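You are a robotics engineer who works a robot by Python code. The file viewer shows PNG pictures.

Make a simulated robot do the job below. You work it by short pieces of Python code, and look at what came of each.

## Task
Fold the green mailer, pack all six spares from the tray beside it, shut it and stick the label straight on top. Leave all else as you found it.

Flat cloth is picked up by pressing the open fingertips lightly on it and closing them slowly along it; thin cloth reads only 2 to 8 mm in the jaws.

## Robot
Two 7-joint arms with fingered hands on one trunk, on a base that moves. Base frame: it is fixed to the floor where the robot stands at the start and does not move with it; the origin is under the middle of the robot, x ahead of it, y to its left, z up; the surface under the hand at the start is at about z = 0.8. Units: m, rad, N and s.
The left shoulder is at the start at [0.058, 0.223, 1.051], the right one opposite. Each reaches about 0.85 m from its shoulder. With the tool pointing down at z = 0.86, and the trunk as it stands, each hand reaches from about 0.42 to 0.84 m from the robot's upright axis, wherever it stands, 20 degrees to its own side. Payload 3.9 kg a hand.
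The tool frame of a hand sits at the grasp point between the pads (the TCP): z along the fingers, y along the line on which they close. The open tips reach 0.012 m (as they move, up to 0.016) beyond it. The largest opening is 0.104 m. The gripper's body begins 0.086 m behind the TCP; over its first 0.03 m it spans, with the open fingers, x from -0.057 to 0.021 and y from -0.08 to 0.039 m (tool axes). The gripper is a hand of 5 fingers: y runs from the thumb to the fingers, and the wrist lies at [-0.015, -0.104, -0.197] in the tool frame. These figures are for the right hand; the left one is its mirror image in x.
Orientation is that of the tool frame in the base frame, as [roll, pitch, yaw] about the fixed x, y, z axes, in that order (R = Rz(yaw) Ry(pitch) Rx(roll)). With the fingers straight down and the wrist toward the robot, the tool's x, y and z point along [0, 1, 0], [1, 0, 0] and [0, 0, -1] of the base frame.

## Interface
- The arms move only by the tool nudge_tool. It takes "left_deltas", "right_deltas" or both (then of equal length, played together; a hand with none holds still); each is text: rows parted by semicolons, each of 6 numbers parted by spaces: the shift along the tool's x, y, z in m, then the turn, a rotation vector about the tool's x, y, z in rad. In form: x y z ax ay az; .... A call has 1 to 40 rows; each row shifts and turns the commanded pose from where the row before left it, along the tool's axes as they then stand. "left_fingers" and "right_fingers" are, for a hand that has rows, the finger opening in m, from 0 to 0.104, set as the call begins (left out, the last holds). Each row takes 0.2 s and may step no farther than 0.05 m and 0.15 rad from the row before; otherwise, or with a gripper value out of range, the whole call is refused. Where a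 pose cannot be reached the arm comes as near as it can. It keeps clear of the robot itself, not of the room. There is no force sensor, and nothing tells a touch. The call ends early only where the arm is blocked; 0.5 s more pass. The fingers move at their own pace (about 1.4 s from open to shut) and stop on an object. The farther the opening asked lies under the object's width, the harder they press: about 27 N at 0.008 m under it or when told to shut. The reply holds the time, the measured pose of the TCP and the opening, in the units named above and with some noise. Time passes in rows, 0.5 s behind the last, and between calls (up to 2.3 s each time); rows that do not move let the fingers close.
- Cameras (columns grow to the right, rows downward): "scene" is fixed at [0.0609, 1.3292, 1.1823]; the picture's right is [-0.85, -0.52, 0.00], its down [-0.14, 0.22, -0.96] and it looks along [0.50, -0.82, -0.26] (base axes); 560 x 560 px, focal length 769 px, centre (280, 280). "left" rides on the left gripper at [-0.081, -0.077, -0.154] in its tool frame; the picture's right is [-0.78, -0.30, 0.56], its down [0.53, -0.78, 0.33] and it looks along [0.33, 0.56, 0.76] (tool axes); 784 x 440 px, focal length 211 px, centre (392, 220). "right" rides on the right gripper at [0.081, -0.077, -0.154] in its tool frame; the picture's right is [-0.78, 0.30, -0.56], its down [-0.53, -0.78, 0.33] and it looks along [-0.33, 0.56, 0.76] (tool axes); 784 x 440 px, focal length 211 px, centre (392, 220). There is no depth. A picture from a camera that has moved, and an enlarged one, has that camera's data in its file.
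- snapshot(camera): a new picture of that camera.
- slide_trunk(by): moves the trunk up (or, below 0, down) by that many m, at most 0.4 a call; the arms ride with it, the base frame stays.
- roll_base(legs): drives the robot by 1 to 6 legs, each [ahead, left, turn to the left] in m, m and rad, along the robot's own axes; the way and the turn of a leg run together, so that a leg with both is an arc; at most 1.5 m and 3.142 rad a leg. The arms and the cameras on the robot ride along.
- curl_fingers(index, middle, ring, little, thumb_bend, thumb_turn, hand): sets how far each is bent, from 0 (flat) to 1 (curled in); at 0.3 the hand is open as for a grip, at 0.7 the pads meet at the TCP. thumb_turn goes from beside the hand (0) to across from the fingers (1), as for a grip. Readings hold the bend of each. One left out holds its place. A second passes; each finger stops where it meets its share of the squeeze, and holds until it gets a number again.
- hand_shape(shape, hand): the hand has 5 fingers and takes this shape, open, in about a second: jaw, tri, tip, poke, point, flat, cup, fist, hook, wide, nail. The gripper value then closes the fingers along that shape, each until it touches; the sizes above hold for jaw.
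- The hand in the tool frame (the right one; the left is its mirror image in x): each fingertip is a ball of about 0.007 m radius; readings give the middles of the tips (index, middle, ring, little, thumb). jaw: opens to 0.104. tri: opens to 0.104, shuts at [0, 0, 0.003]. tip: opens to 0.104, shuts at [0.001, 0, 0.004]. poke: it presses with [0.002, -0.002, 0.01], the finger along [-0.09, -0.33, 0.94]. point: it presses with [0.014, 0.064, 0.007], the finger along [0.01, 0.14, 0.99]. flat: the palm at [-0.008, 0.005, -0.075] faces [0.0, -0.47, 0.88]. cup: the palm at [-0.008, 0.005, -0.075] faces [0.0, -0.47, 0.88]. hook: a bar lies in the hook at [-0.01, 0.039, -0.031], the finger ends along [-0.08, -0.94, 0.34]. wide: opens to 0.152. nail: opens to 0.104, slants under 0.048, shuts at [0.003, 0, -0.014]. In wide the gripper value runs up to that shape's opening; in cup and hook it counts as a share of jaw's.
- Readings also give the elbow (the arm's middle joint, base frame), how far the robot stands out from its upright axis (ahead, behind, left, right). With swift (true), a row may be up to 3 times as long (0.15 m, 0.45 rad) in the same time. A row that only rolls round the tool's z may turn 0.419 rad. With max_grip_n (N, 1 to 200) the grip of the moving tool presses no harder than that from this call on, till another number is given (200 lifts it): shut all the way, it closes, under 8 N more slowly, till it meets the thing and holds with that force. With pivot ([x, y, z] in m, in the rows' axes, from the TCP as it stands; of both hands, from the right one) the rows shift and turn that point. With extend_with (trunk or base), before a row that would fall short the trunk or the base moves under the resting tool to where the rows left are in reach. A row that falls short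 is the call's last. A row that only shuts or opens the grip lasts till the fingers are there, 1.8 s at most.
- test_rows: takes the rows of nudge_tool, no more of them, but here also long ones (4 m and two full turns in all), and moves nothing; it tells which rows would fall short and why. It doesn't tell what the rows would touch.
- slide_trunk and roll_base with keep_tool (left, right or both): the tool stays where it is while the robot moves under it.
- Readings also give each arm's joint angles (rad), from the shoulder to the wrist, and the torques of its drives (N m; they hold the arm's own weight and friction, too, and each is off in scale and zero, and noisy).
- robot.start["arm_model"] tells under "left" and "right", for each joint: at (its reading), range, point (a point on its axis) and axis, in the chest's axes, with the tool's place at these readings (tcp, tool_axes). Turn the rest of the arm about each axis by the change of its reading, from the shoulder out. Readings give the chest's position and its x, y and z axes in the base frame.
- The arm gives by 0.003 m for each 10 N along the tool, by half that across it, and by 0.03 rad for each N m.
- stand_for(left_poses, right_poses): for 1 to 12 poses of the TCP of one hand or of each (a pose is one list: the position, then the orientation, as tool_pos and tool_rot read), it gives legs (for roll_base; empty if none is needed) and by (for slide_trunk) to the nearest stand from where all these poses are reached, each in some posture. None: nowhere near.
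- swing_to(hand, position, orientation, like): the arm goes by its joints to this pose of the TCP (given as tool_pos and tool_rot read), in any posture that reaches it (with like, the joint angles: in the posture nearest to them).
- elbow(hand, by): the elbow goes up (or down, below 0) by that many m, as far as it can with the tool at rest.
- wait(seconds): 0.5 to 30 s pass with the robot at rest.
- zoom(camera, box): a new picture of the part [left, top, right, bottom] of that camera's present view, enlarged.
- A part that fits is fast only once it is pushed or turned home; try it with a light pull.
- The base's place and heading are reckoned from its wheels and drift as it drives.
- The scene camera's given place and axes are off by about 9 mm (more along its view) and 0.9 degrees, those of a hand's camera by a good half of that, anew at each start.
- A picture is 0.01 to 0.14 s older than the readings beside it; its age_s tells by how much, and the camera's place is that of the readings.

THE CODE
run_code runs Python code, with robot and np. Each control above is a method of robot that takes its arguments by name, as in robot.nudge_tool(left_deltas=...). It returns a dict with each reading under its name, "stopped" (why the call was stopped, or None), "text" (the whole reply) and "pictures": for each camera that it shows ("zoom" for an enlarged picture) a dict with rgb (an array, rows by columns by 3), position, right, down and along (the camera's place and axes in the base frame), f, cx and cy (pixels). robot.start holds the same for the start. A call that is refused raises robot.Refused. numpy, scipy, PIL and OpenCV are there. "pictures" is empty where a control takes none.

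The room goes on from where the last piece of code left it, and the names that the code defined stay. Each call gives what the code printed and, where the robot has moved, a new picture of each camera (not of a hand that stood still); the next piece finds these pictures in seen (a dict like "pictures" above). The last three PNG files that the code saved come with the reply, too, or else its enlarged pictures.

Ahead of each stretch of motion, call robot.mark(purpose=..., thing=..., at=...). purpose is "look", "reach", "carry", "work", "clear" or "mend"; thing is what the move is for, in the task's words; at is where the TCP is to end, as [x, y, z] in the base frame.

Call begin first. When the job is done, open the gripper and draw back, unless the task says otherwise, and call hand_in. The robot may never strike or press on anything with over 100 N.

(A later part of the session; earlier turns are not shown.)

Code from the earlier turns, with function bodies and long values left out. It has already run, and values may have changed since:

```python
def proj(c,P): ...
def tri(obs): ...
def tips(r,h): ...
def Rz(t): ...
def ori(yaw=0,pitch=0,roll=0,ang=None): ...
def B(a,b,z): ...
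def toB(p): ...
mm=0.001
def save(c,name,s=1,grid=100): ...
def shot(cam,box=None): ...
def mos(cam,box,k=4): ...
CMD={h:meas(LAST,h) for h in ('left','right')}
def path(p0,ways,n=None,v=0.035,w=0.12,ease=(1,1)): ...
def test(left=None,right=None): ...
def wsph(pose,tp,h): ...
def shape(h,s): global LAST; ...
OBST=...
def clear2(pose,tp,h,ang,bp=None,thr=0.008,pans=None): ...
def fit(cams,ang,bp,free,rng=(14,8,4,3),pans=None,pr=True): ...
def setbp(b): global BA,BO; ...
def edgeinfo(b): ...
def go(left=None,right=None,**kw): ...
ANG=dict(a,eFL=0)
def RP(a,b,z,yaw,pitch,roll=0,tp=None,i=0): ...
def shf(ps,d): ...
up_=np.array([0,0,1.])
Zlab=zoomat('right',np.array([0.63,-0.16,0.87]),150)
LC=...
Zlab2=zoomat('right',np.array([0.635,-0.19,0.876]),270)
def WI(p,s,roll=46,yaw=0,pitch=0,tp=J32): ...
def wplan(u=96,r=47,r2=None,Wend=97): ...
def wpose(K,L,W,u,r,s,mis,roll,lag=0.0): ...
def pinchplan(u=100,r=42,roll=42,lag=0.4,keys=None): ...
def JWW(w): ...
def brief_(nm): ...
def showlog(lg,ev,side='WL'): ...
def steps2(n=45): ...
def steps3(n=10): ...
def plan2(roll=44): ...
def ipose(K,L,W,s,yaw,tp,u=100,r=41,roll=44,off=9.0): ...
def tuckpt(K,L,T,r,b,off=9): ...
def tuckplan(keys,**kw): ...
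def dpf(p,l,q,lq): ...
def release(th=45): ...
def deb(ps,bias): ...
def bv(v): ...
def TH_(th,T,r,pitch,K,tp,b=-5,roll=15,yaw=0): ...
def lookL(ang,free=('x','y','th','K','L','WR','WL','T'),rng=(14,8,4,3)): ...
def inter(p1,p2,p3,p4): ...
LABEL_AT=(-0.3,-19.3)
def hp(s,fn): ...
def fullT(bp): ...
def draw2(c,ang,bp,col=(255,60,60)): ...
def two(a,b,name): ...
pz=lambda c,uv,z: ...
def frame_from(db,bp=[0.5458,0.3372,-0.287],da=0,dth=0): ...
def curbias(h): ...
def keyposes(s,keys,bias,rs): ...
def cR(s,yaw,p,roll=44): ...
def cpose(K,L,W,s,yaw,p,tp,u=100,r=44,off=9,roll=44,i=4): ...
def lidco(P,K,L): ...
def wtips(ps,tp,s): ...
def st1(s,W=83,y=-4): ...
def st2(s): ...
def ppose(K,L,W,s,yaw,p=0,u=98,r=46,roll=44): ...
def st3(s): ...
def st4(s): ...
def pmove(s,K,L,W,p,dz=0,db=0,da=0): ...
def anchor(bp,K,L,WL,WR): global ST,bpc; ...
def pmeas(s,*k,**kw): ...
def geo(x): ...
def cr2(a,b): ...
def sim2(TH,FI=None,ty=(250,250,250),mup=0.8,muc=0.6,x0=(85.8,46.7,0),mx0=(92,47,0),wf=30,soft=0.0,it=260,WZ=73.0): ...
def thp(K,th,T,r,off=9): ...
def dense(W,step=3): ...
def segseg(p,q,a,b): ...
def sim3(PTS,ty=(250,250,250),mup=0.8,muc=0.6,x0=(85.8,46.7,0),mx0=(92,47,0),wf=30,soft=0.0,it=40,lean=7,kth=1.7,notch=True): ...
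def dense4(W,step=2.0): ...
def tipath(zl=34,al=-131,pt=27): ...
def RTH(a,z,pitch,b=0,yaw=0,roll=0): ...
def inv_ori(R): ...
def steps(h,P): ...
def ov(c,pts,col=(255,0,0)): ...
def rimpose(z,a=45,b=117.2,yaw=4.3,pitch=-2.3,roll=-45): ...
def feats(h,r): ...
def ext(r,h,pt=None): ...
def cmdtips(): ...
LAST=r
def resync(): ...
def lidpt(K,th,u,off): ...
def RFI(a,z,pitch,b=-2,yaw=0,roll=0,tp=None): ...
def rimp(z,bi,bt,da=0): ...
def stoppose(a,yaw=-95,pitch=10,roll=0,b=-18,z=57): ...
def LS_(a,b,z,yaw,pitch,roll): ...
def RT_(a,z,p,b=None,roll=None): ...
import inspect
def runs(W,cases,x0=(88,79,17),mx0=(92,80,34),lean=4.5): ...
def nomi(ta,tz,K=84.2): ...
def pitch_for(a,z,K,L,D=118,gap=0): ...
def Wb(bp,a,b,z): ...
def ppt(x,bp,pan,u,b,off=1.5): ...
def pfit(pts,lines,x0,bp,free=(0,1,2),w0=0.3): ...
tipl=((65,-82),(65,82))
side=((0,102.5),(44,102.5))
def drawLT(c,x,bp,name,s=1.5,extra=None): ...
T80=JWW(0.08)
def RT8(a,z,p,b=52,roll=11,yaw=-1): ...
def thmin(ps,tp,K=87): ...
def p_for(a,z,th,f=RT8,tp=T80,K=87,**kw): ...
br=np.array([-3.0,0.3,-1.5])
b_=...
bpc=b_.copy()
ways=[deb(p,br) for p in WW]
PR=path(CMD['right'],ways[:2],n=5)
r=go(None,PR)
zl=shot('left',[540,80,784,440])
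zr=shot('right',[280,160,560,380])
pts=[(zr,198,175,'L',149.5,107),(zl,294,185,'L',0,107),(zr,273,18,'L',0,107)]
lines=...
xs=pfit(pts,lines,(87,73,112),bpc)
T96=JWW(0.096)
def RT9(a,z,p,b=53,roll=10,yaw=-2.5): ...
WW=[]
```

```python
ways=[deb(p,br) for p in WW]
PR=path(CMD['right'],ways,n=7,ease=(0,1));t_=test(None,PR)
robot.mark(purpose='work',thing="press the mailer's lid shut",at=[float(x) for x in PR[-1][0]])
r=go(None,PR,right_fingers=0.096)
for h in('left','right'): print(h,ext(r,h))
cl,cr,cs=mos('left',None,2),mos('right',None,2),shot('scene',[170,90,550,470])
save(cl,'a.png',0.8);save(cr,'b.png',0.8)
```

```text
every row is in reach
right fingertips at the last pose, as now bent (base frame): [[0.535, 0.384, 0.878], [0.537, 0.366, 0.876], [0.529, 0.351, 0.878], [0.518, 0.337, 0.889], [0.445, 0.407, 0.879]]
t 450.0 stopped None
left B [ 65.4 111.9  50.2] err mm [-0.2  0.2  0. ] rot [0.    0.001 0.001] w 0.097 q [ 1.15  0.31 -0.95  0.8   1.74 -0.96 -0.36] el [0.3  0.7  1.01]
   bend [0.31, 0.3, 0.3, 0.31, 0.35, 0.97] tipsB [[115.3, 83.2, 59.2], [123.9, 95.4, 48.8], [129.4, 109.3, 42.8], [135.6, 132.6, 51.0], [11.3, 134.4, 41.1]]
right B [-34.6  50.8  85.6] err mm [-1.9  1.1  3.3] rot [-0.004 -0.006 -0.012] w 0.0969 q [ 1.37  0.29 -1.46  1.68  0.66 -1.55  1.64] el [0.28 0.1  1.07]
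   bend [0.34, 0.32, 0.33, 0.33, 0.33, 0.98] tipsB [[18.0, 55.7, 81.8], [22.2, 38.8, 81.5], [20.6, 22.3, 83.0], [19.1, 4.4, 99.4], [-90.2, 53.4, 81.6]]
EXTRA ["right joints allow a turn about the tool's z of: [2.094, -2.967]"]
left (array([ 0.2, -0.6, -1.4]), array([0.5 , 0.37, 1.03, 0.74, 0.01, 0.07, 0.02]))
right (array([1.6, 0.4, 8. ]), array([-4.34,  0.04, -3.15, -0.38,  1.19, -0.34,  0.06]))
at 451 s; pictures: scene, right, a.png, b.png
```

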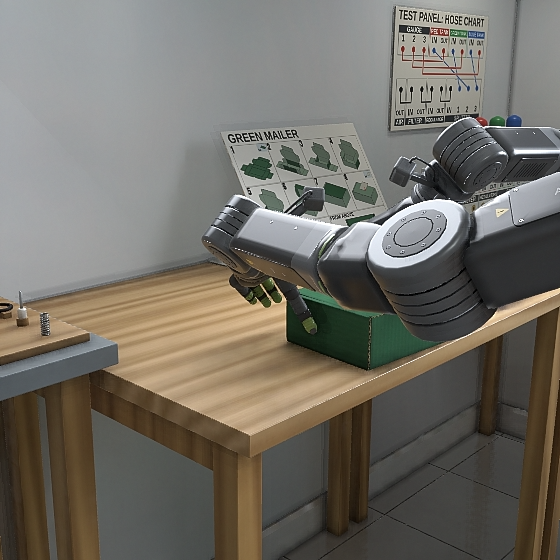

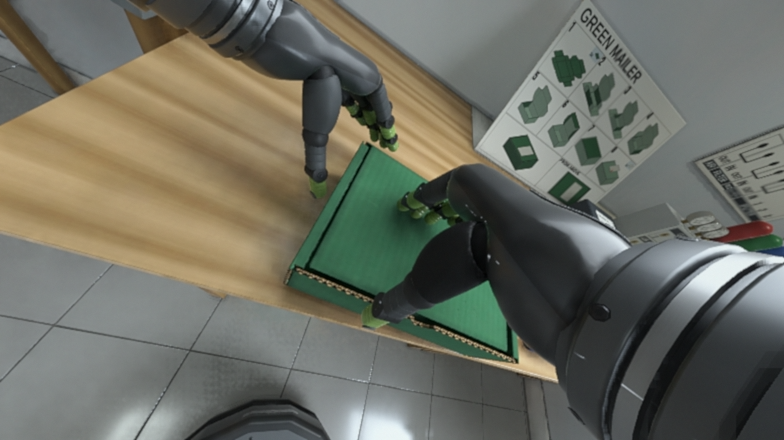

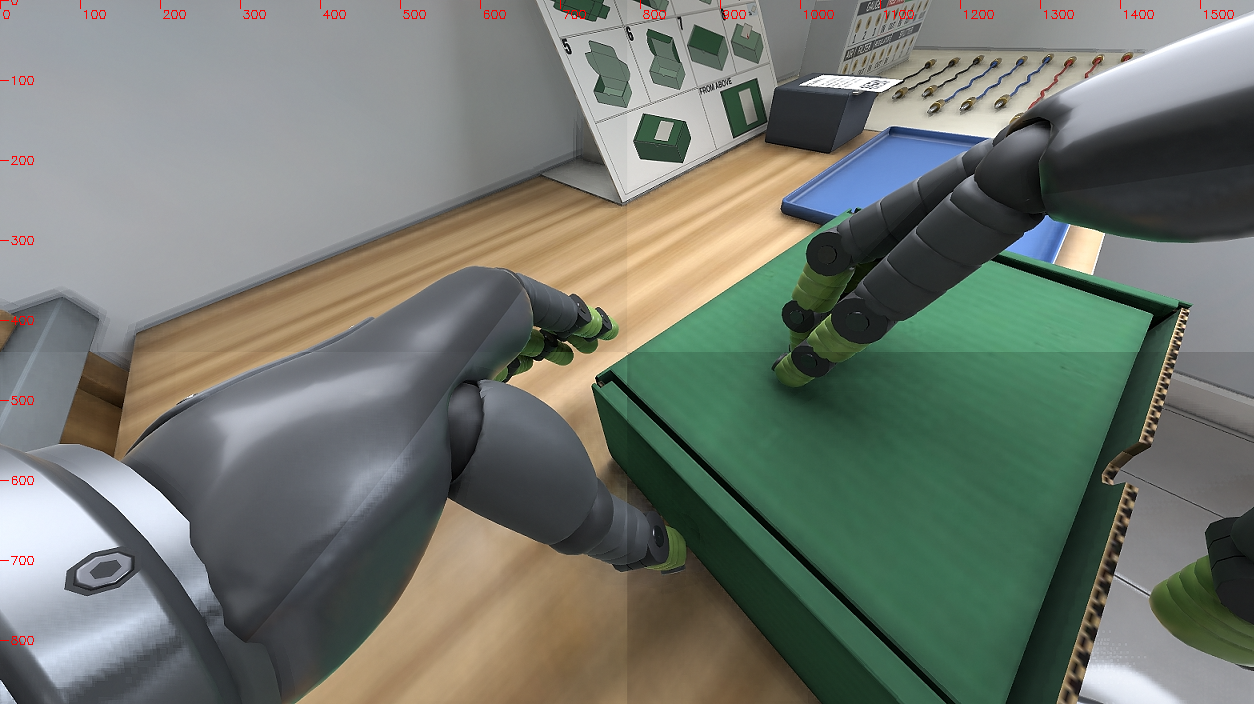

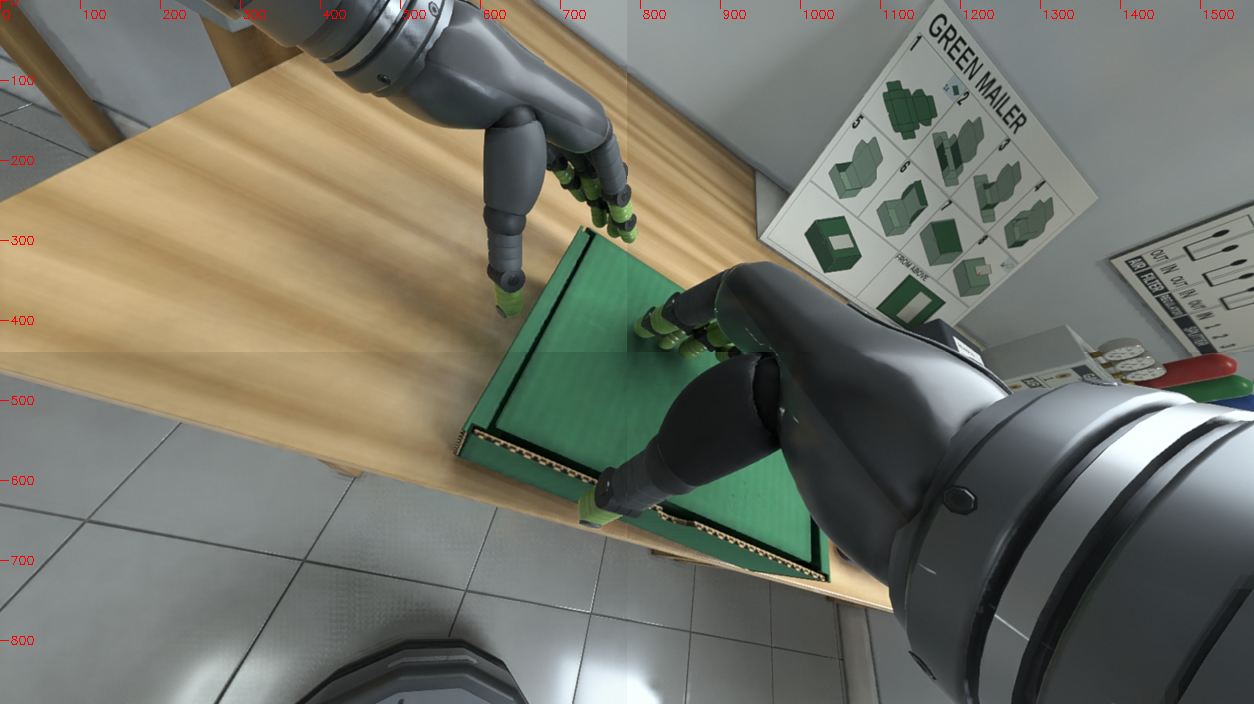

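```python
a_,b_=fit([cl,cr,cs],dict(ANG,K=87,L=92,T=88),bpc,['x','y','th'],rng=(8,4,3),pans=['F','SL','SR'])
print(toB(np.r_[b_[:2],0.8])*1000,np.degrees(b_[2]-bpc[2]));edgeinfo(b_)
zl=shot('left',[660,160,784,230]);zr=shot('right',[270,240,360,300]);zr3=shot('right',[460,320,540,375])
save(zl,'a.png',1.2);save(zr,'b.png',1.2);save(zr3,'c.png',1.2)
```

```text
fit {'x': 0.5132, 'y': 0.3337, 'th': -0.2692} n 294 inl 208 med 0.54
[-0.4494 -0.0648  0.    ] -0.03365633837959894
centre depth 92.9 lateral -359.2 turn vs table -3.6
at 454 s; pictures: a.png, b.png, c.png
```

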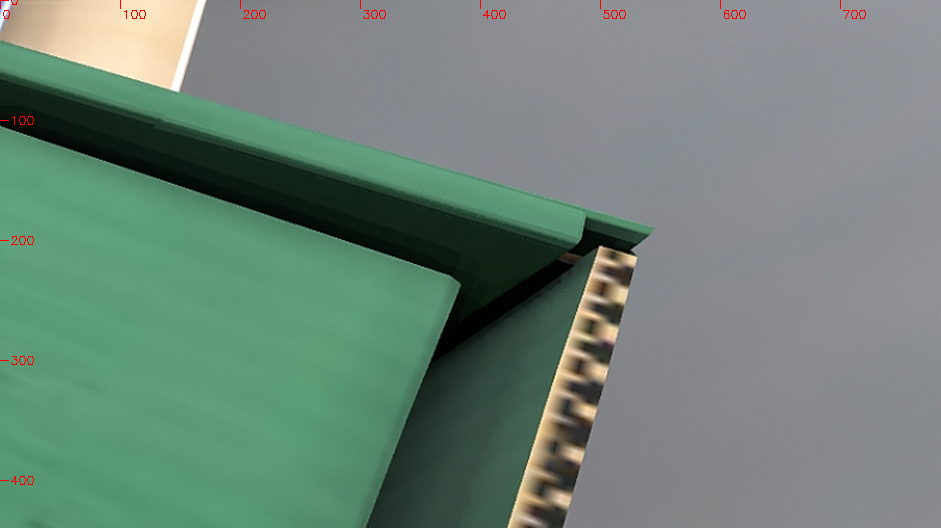

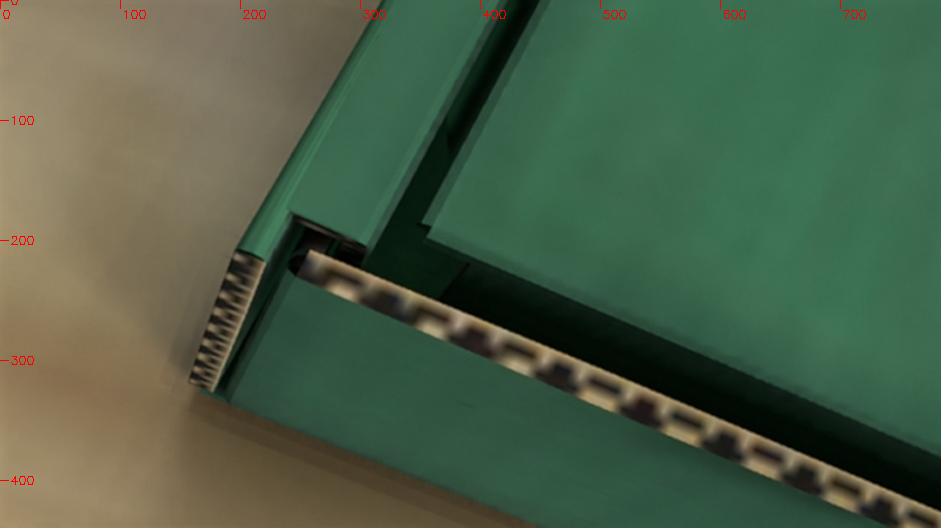

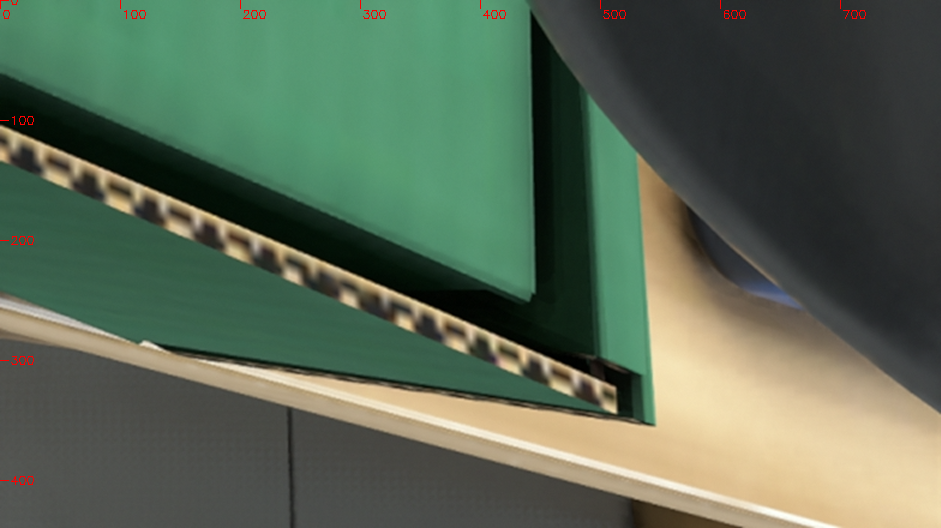

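```python
bpc=b_.copy();setbp(bpc)
P,e=tri([(zl,384,236),(zr3,442,250)]);print((toB(P)*1000).round(1),e)
P,e=tri([(zl,530,214),(zr3,513,342)]);print('front wall corner',(toB(P)*1000).round(1),e)
P,e=tri([(zl,544,191),(zr3,545,353)]);print('side wall corner',(toB(P)*1000).round(1),e)
pts=[(zl,384,236,'L',149.5,-107),(zr3,442,250,'L',149.5,-107),(zr,355,198,'L',149.5,107)]
xs=pfit(pts,[],(87,93,88),bpc,free=(0,1),w0=0.05)
print(LABEL_AT,LC)
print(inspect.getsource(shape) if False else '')
```

```text
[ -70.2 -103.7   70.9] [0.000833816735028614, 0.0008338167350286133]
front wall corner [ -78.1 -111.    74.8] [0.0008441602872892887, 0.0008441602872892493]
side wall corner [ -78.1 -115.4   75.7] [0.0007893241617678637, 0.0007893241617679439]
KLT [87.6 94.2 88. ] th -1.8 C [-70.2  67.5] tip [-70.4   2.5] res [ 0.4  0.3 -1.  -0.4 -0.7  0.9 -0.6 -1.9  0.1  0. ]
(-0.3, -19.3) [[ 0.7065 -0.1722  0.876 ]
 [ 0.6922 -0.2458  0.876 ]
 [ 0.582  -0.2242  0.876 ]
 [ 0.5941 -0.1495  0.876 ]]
at 454 s; pictures: none, as the robot has not moved
```

```python
ANG.update(K=87.6,L=94.2,T=88)
p1=shf(CMD['right'],up_*0.020)
p1=(p1[0],ori(-2.5,4,7))
PR=path(CMD['right'],[p1],n=4)
robot.mark(purpose='clear',thing="the shut mailer",at=[float(x) for x in p1[0]])
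r=go(None,PR)
cl,cr,cs=mos('left',None,2),mos('right',None,2),shot('scene',[170,90,550,470])
save(cl,'a.png',0.8);save(cr,'b.png',0.8)
```

```text
t 455.2 stopped None
left B [ 66.  112.2  50.1] err mm [-0.1  0.3 -0.1] rot [0.    0.001 0.001] w 0.097 q [ 1.15  0.31 -0.95  0.81  1.74 -0.96 -0.36] el [0.3  0.71 1.01]
   bend [0.31, 0.3, 0.3, 0.31, 0.35, 0.97] tipsB [[115.9, 83.5, 59.1], [124.5, 95.7, 48.7], [129.9, 109.6, 42.7], [136.1, 132.9, 50.9], [11.8, 134.6, 41.0]]
right B [-34.3  50.2 100.7] err mm [-2.   0.6 -1.6] rot [ 0.015 -0.009 -0.005] w 0.0967 q [ 1.4   0.29 -1.48  1.72  0.65 -1.58  1.67] el [0.29 0.1  1.08]
   bend [0.33, 0.33, 0.33, 0.33, 0.33, 0.98] tipsB [[18.4, 54.9, 99.4], [20.5, 38.3, 99.4], [20.8, 21.6, 100.9], [18.4, 3.7, 117.3], [-89.7, 53.1, 94.0]]
EXTRA ["right joints allow a turn about the tool's z of: [1.92, -3.491]"]
at 457 s; pictures: scene, right, a.png, b.png
```

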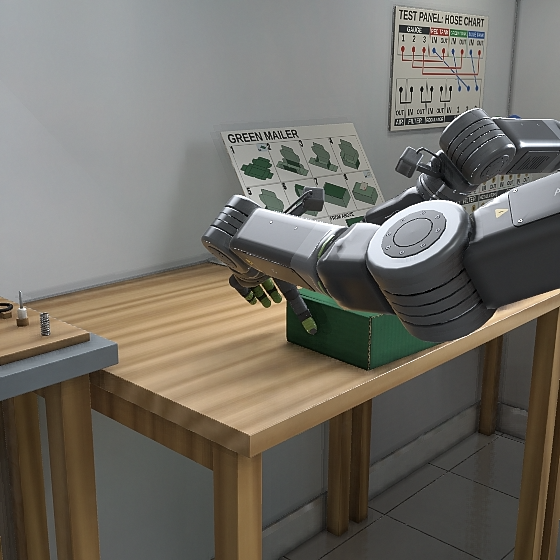

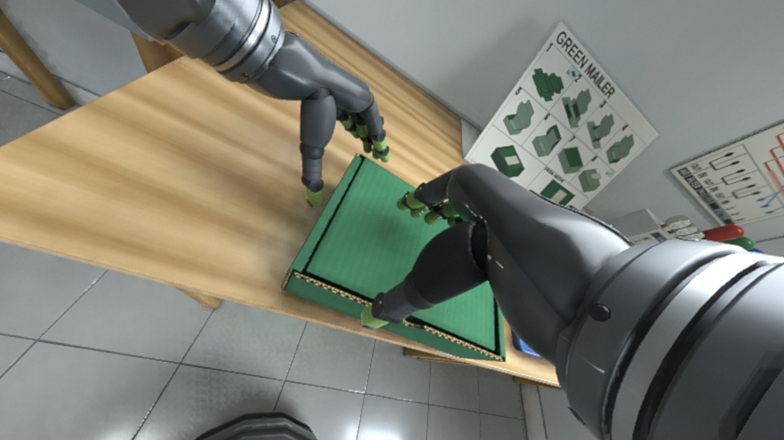

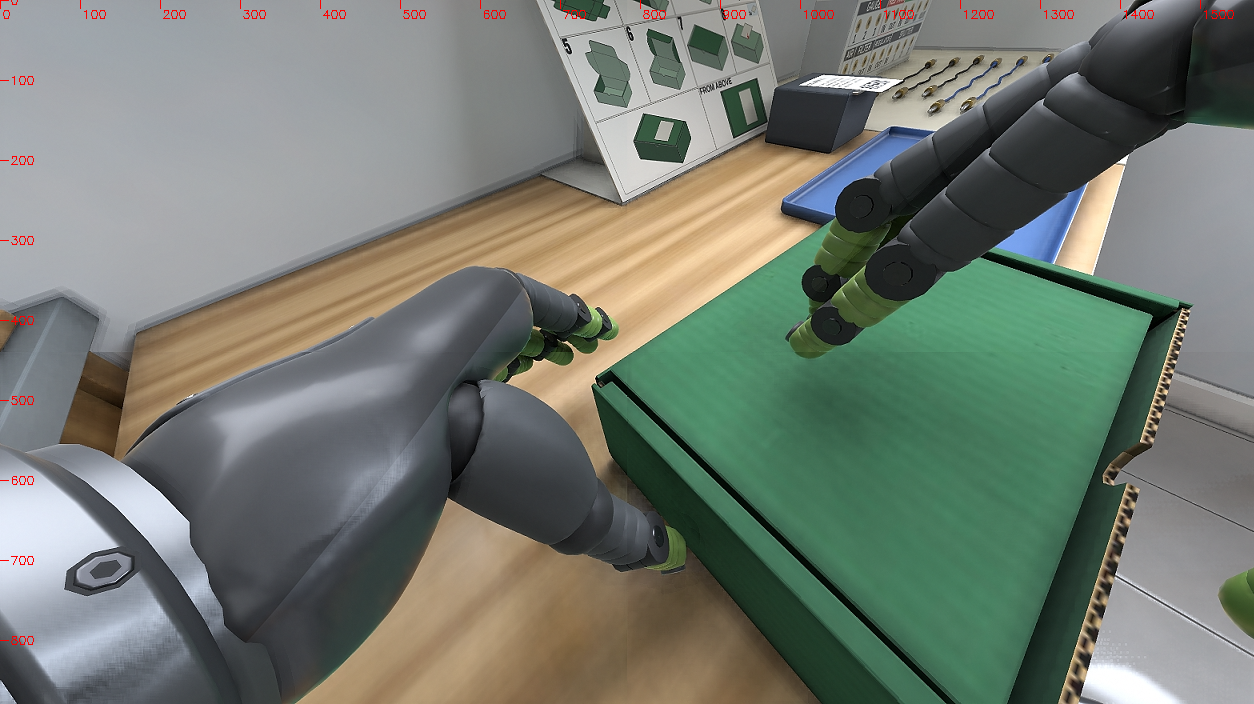

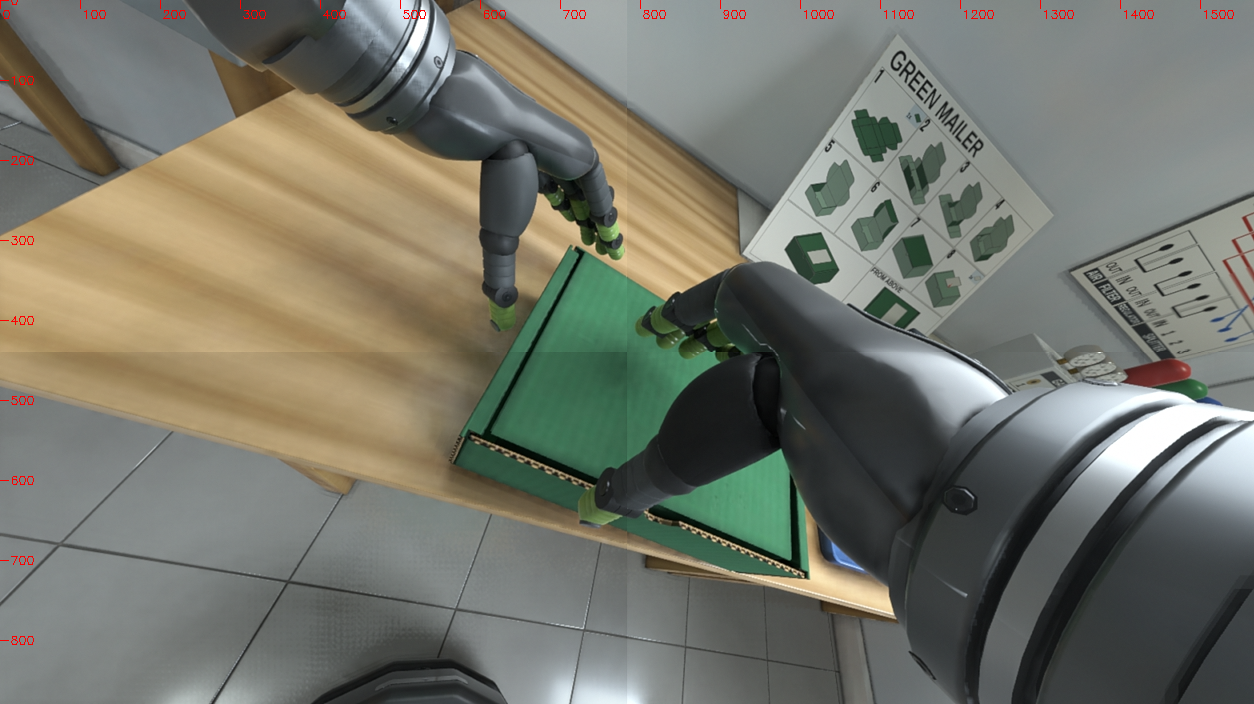

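```python
z1=shot('left',[460,25,580,100]);save(z1,'a.png',1.4)
save(Zlab,'b.png',1.2);save(Zlab2,'c.png',1.2)
print(OBST)
print(LAST['right_joint angles'],robot.start['arm_model']['right']['range'])
```

```text
{'tray': (array([0.4128, 0.1226, 0.8   ]), -0.1832595714594046, [0, -0.33, 0], [0.23, 0, 0.018]), 'spares': (array([0.4128, 0.1226, 0.8   ]), -0.1832595714594046, [0.02, -0.3, 0], [0.21, -0.034, 0.028]), 'ntable': (array([0.7178, 0.6685, 0.8   ]), -0.2071403995019341, [0, 0, 0.0], [0.4, 0.8, 0.052]), 'nitems': (array([0.7178, 0.6685, 0.8   ]), -0.2071403995019341, [0.03, 0.02, 0.0], [0.4, 0.8, 0.15]), 'board': (array([0.8119, 0.1461, 0.8   ]), -0.1832595714594046, [0, -0.42, 0], [0.25, 0, 0.06]), 'board2': (array([0.8119, 0.1461, 0.8   ]), -0.1832595714594046, [0.03, -0.42, 0], [0.25, 0, 0.3]), 'disp': (array([ 0.5881, -0.1869,  0.8   ]), -0.19722220547535926, [0.028, -0.06, 0], [0.17, 0.06, 0.076]), 'label': (array([ 0.5881, -0.1869,  0.8   ]), -0.19722220547535926, [0, -0.038, 0.075], [0.114, 0.038, 0.077])}
[1.405, 0.29, -1.478, 1.723, 0.649, -1.581, 1.67] [[-1.15192, 2.96706], [-0.40143, 2.56563], [-2.56563, 2.56563], [0.03491, 2.51327], [-2.86234, 2.86234], [-2.00713, 2.00713], [-3.00197, 3.00197]]
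at 459 s; pictures: a.png, b.png, c.png
```

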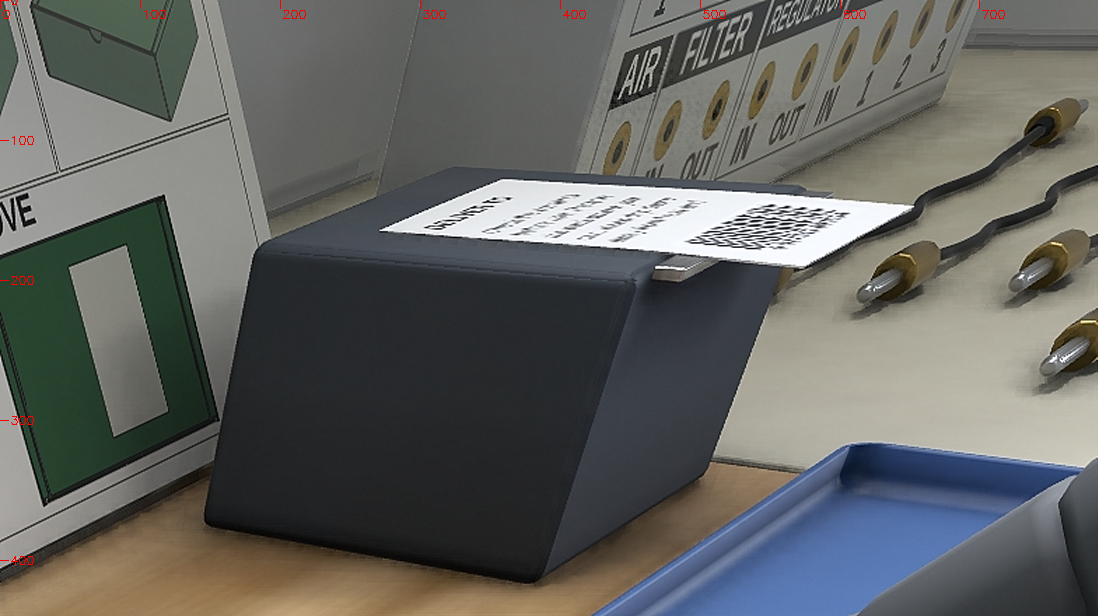

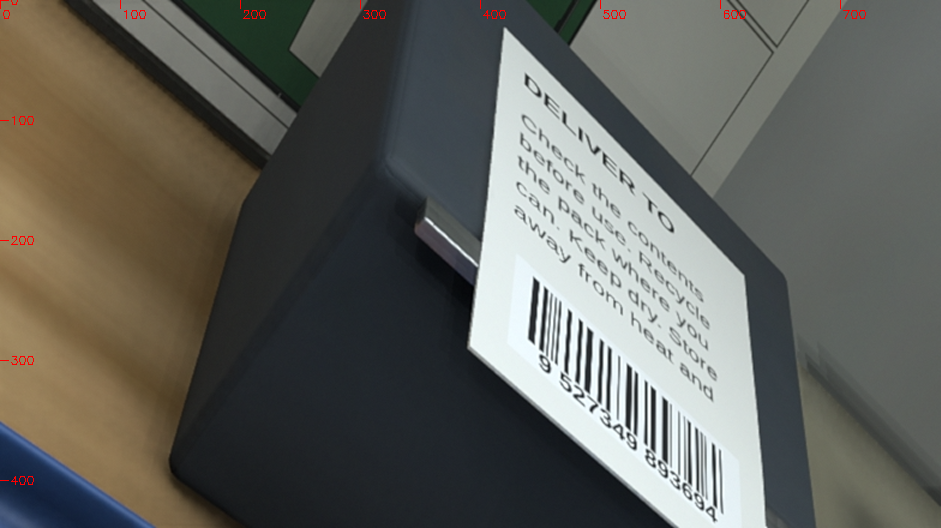

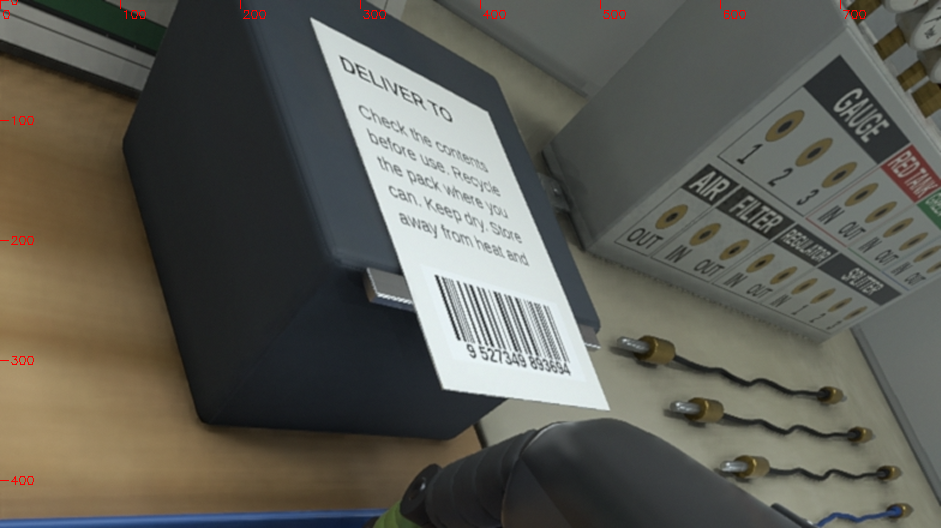

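```python
LO=np.array([0.5881,-0.1869,0.876]);LA=np.radians(-11.3)
def LG(s,lat,dz,pitch,yaw=0,roll=0,O=None,A=None):
    O=LO if O is None else O;A=LA if A is None else A
    R=ori(yaw,pitch,roll,ang=A);P=O+Rz(A)@np.array([s,lat,dz])*mm
    return (P-R@np.array([0,0,0.0033]),R)
T45=JWW(0.045);T0=JWW(0.0)
for pt in(58,62,66):
    ps=LG(12,0,0,pt);P,rad,l=wsph(ps,T45,'right');i=(P[:,2]-rad).argmin()
    print(pt,clear2(ps,T45,'right',ANG,bp=bpc),l[i],(P[i]-[0,0,rad[i]]).round(3),(ps[0]+ps[1]@[-0.015,-0.104,-0.197]).round(3))
c0=CMD['right']
w1=(B(-0.05,-0.03,0.135),ori(0,16,3))
w2=(np.array([0.50,0.03,0.945]),ori(0,42,0,ang=LA))
w3=LG(-52,22,22,58)
pre=LG(-38,0,3,60)
PR=path(c0,[w1,w2,w3,pre],v=0.042,w=0.13);print(len(PR))
for p in PR: print(p[0].round(3),clear2(p,JWW(0.06),'right',ANG,bp=bpc,thr=0.015))
t_=test(None,PR+path(pre,[LG(12,0,0,62)],n=4))
```

```text
58 ['spares:wrist 7.9'] wrist [ 0.375 -0.16   0.836] [ 0.376 -0.16   0.894]
62 ['tray:wrist 1.8', 'spares:wrist -7.8'] wrist [ 0.374 -0.159  0.82 ] [ 0.376 -0.16   0.878]
66 ['table:wrist 4.0', 'tray:wrist -14.0', 'spares:wrist -23.5'] wrist [ 0.375 -0.16   0.804] [ 0.376 -0.16   0.862]
17
[0.485 0.376 0.911] []
[0.466 0.349 0.926] []
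[0.457 0.316 0.935] []
[0.459 0.28  0.938] []
[0.462 0.242 0.94 ] []
[0.468 0.203 0.942] []
[0.475 0.163 0.943] []
[0.482 0.123 0.944] []
[0.49  0.082 0.945] []
[0.498 0.043 0.945] []
[0.504 0.005 0.944] []
[ 0.511 -0.034  0.939] []
[ 0.519 -0.073  0.929] []
[ 0.527 -0.111  0.918] []
[ 0.536 -0.145  0.904] []
[ 0.544 -0.169  0.89 ] []
[ 0.548 -0.179  0.881] ['spares:thumb3 11.0']
every row is in reach
right fingertips at the last pose, as now bent (base frame): [[0.627, -0.187, 0.923], [0.624, -0.204, 0.925], [0.618, -0.219, 0.928], [0.599, -0.232, 0.936], [0.573, -0.183, 0.828]]
at 461 s; pictures: scene
```

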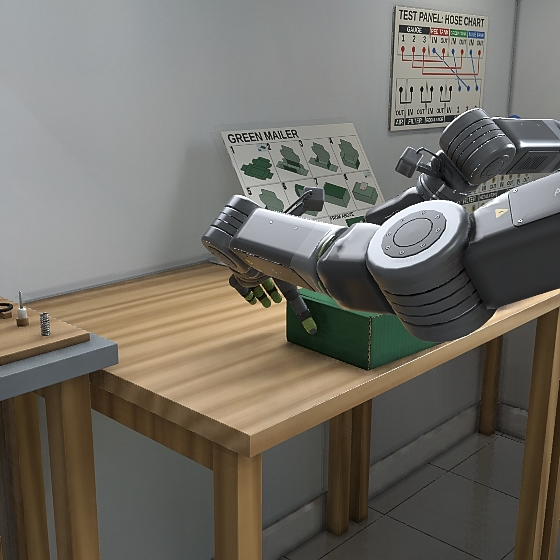

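```python
OBST.pop('spares',None)
w3=LG(-50,22,22,56);pre=LG(-30,0,3,58)
PR=path(c0,[w1,w2,w3,pre],v=0.044,w=0.13);print(len(PR))
robot.mark(purpose='reach',thing='the label',at=[float(x) for x in LG(12,0,0,58)[0]])
r=go(None,PR,right_fingers=0.045)
print(ext(r,'right'))
cr=mos('right',None,2);save(cr,'a.png',0.8)
z1=shot('left',[460,25,580,100]);save(z1,'b.png',1.4)
```

```text
16
t 465.5 stopped None
left B [ 66.2 111.3  50.3] err mm [ 0.2 -0.5  0.1] rot [-0.     0.     0.002] w 0.097 q [ 1.15  0.31 -0.95  0.8   1.74 -0.96 -0.37] el [0.3  0.7  1.01]
   bend [0.31, 0.3, 0.3, 0.31, 0.35, 0.97] tipsB [[116.1, 82.6, 59.4], [124.7, 94.8, 49.0], [130.2, 108.7, 42.9], [136.4, 132.0, 51.1], [12.1, 133.7, 41.2]]
right B [ 176.2 -484.2   81.9] err mm [-1.7  0.1  1.2] rot [ 0.008 -0.003 -0.005] w 0.0439 q [ 1.1   1.18 -1.65  1.16 -1.35 -0.69  2.99] el [ 0.08 -0.11  1.07]
   bend [0.52, 0.53, 0.53, 0.52, 0.53, 1.0] tipsB [[195.3, -476.9, 104.6], [197.0, -493.9, 105.1], [194.3, -509.8, 107.9], [186.6, -524.8, 115.7], [162.4, -484.9, 55.3]]
EXTRA ["right joints allow a turn about the tool's z of: [4.363, 0.0]"]
(array([ 1.9,  0.5, -0.6]), array([-0.33,  0.73,  0.12, -0.03,  0.05, -0.08,  0.03]))
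at 467 s; pictures: scene, right, a.png, b.png
```

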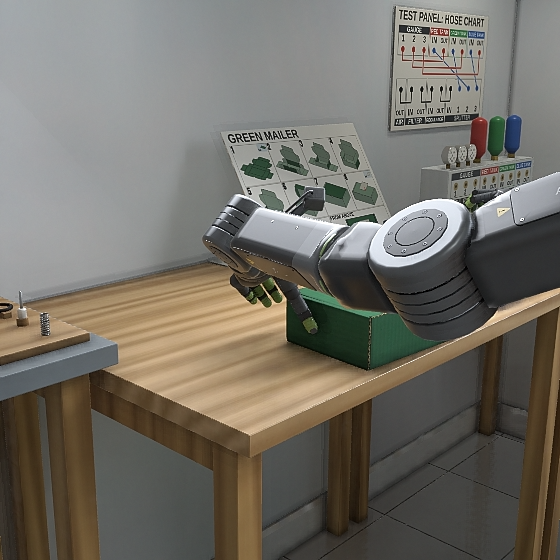

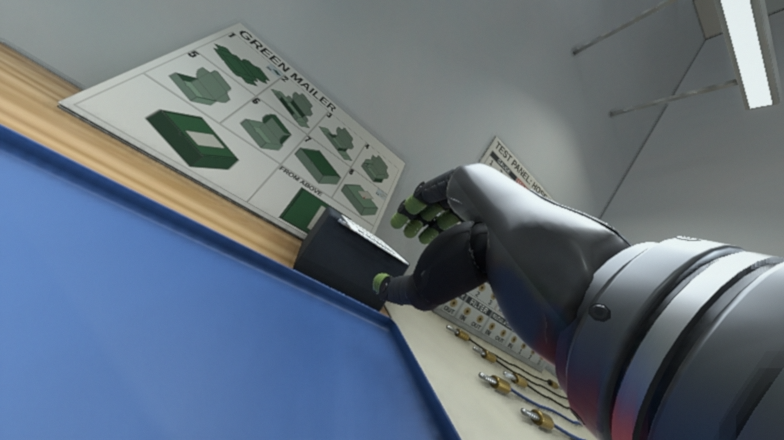

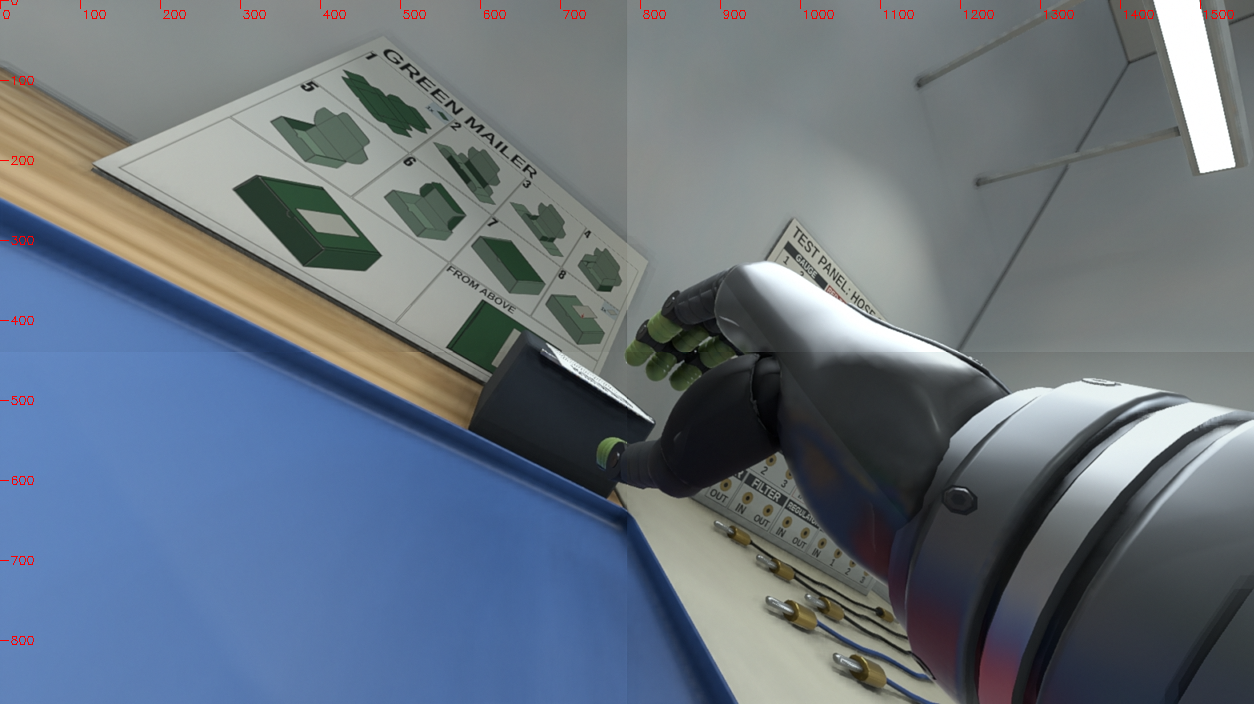

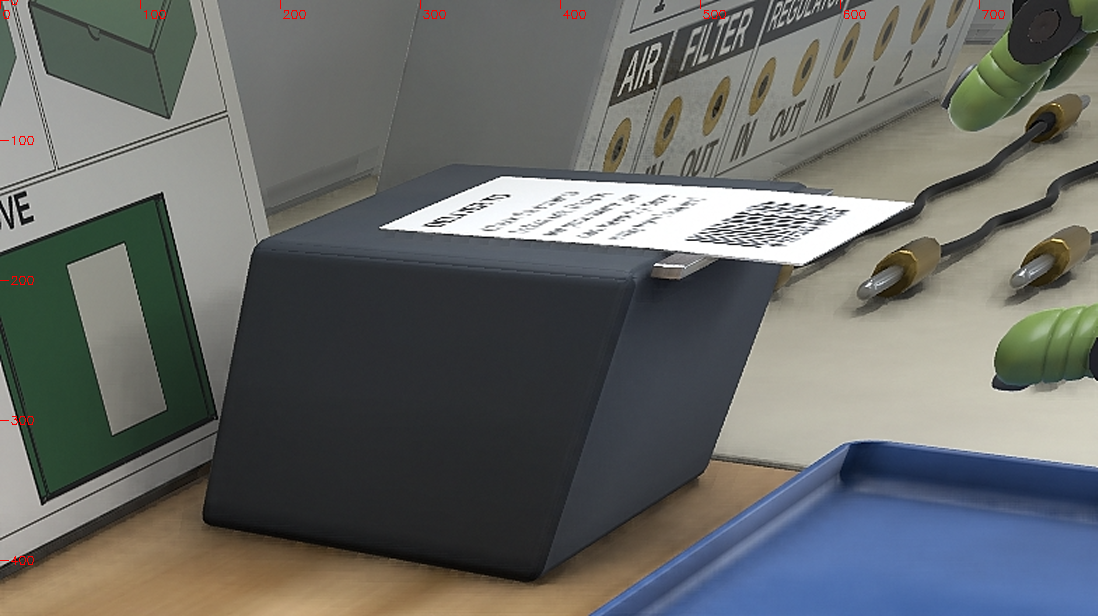

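```python
zr=shot('right',[325,200,435,280]);save(zr,'a.png',1.5)
print([np.round(proj(zr,p),1) for p in LC]);print([np.round(proj(z1,p),1) for p in LC])
tr=tips(LAST,'right');print([np.round(proj(z1,p),1) for p in tr]);print([np.round(proj(zr,p),1) for p in tr])
```

```text
[array([185.3,  79.3]), array([406.8, 222.4]), array([560.4, 352.2]), array([242.6, 151.6])]
[array([274.2, 159.6]), array([360.9, 122.9]), array([653.2, 139.6]), array([582.7, 183.2])]
[array([701.7,  63. ]), array([718.3,  52.4]), array([750.9,  34.6]), array([806.9,  -1.5]), array([738.1, 242.8])]
[array([499.3, 123.8]), array([572.9, 172.6]), array([654.6, 209.4]), array([759.7, 225. ]), array([419.6, 461.6])]
at 469 s; pictures: a.png
```

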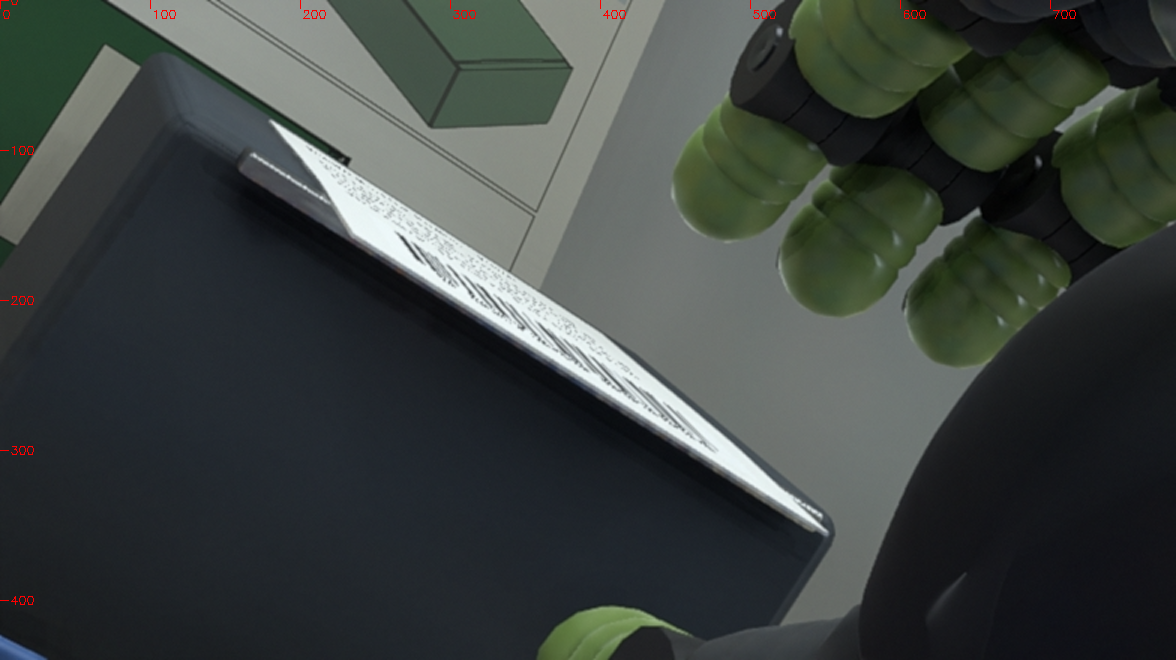

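```python
gp=LG(13.5,0.5,-0.8,58)
PR=path(CMD['right'],[LG(-5,0.3,0,58),gp],n=5)
lift=[LG(10,1,12,60),LG(2,3,35,66),LG(-8,8,65,72)]
t_=test(None,PR+path(gp,lift,n=6))
if t_['text'].startswith('every'):
    r=go(None,PR,right_fingers=0.024)
    print(ext(r,'right'))
    z1=shot('left',[480,25,600,100]);save(z1,'b.png',1.4);zr=shot('right',[325,190,445,280]);save(zr,'a.png',1.4)
```

```text
right hand would fall short: row 3, 4 (row 3: joint 7 at its end (1 is at the shoulder); short by 0.014 m and 0.017 rad; another posture of the arm reaches the last pose; with extend_with the robot looks for a place from which the rows are in reach)
right fingertips at the last pose, as now bent (base frame): [[0.593, -0.172, 0.971], [0.59, -0.189, 0.971], [0.583, -0.204, 0.972], [0.57, -0.216, 0.979], [0.572, -0.174, 0.914]]
at 471 s; pictures: scene
```

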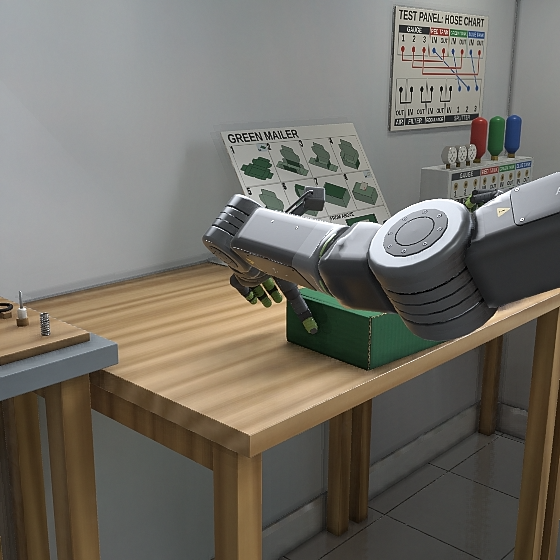

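```python
for yw in(-6,-10,-14):
    gp=LG(13.5,0.5,-0.8,58,yaw=yw)
    PR=path(CMD['right'],[LG(-8,0.3,0,58,yaw=0.7*yw),gp],n=5)
    lift=[LG(10,1,12,60,yaw=yw),LG(0,6,35,64,yaw=yw),LG(-15,25,65,68,yaw=yw)]
    print(yw);t_=test(None,PR+path(gp,lift,n=6))
```

```text
-6
every row is in reach
right fingertips at the last pose, as now bent (base frame): [[0.592, -0.156, 0.97], [0.587, -0.172, 0.97], [0.578, -0.186, 0.971], [0.565, -0.197, 0.979], [0.567, -0.155, 0.915]]
-10
every row is in reach
right fingertips at the last pose, as now bent (base frame): [[0.592, -0.157, 0.97], [0.586, -0.173, 0.97], [0.577, -0.186, 0.972], [0.562, -0.197, 0.979], [0.567, -0.154, 0.915]]
-14
every row is in reach
right fingertips at the last pose, as now bent (base frame): [[0.592, -0.158, 0.97], [0.585, -0.173, 0.97], [0.575, -0.186, 0.972], [0.56, -0.195, 0.979], [0.568, -0.153, 0.915]]
at 474 s; pictures: scene
```

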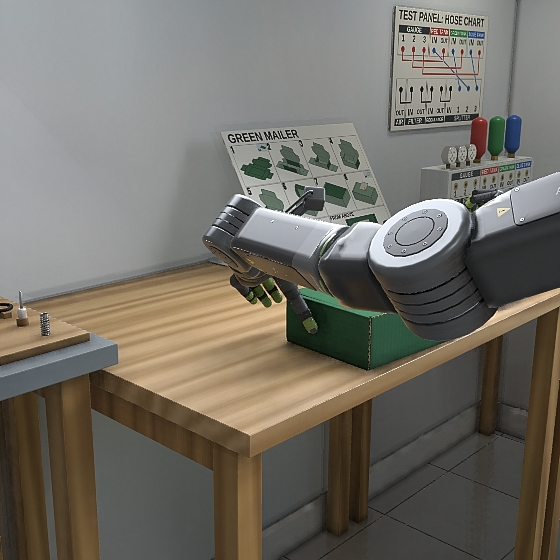

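```python
yw=-7
gp=LG(13.5,0.5,-0.8,58,yaw=yw)
PR=path(CMD['right'],[LG(-8,0.3,0,58,yaw=0.7*yw),gp],n=5)
print(clear2(gp,JWW(0.024),'right',ANG,bp=bpc))
r=go(None,PR,right_fingers=0.024)
print(ext(r,'right'))
z1=shot('left',[480,25,600,100]);save(z1,'b.png',1.4);zr=shot('right',[325,190,445,280]);save(zr,'a.png',1.4)
print(((tips(r,'right')-LO)@Rz(LA)*1000).round(1))
```

```text
['disp:index3 7.4', 'label:index3 6.0']
t 476.9 stopped None
left B [ 66.3 111.3  50.2] err mm [ 0.3 -0.5  0. ] rot [-0.     0.     0.002] w 0.097 q [ 1.15  0.31 -0.95  0.81  1.74 -0.96 -0.36] el [0.3  0.71 1.01]
   bend [0.31, 0.3, 0.3, 0.31, 0.35, 0.97] tipsB [[116.2, 82.7, 59.3], [124.8, 94.9, 48.9], [130.3, 108.7, 42.8], [136.5, 132.0, 51.0], [12.2, 133.8, 41.1]]
right B [ 221.4 -479.6   76. ] err mm [ 0.1  0.7 -0.9] rot [ 0.011  0.    -0.006] w 0.0231 q [ 1.1   1.02 -1.59  1.   -1.18 -0.65  2.82] el [ 0.12 -0.09  1.05]
   bend [0.61, 0.6, 0.61, 0.61, 0.61, 1.0] tipsB [[234.4, -473.8, 90.3], [234.5, -490.8, 89.9], [231.2, -506.9, 92.7], [221.4, -521.0, 101.2], [213.0, -479.0, 56.7]]
EXTRA ["right joints allow a turn about the tool's z of: [3.491, -0.175]"]
(array([-0.3,  0.1, -0.3]), array([ 0.34,  0.24,  0.17, -0.1 , -0.03, -0.02,  0.08]))
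[[ 24.3   6.4  14.3]
 [ 23.2 -10.5  13.9]
 [ 18.7 -26.4  16.7]
 [  7.9 -39.7  25.2]
 [  2.6   2.8 -19.3]]
at 478 s; pictures: scene, right, b.png, a.png
```

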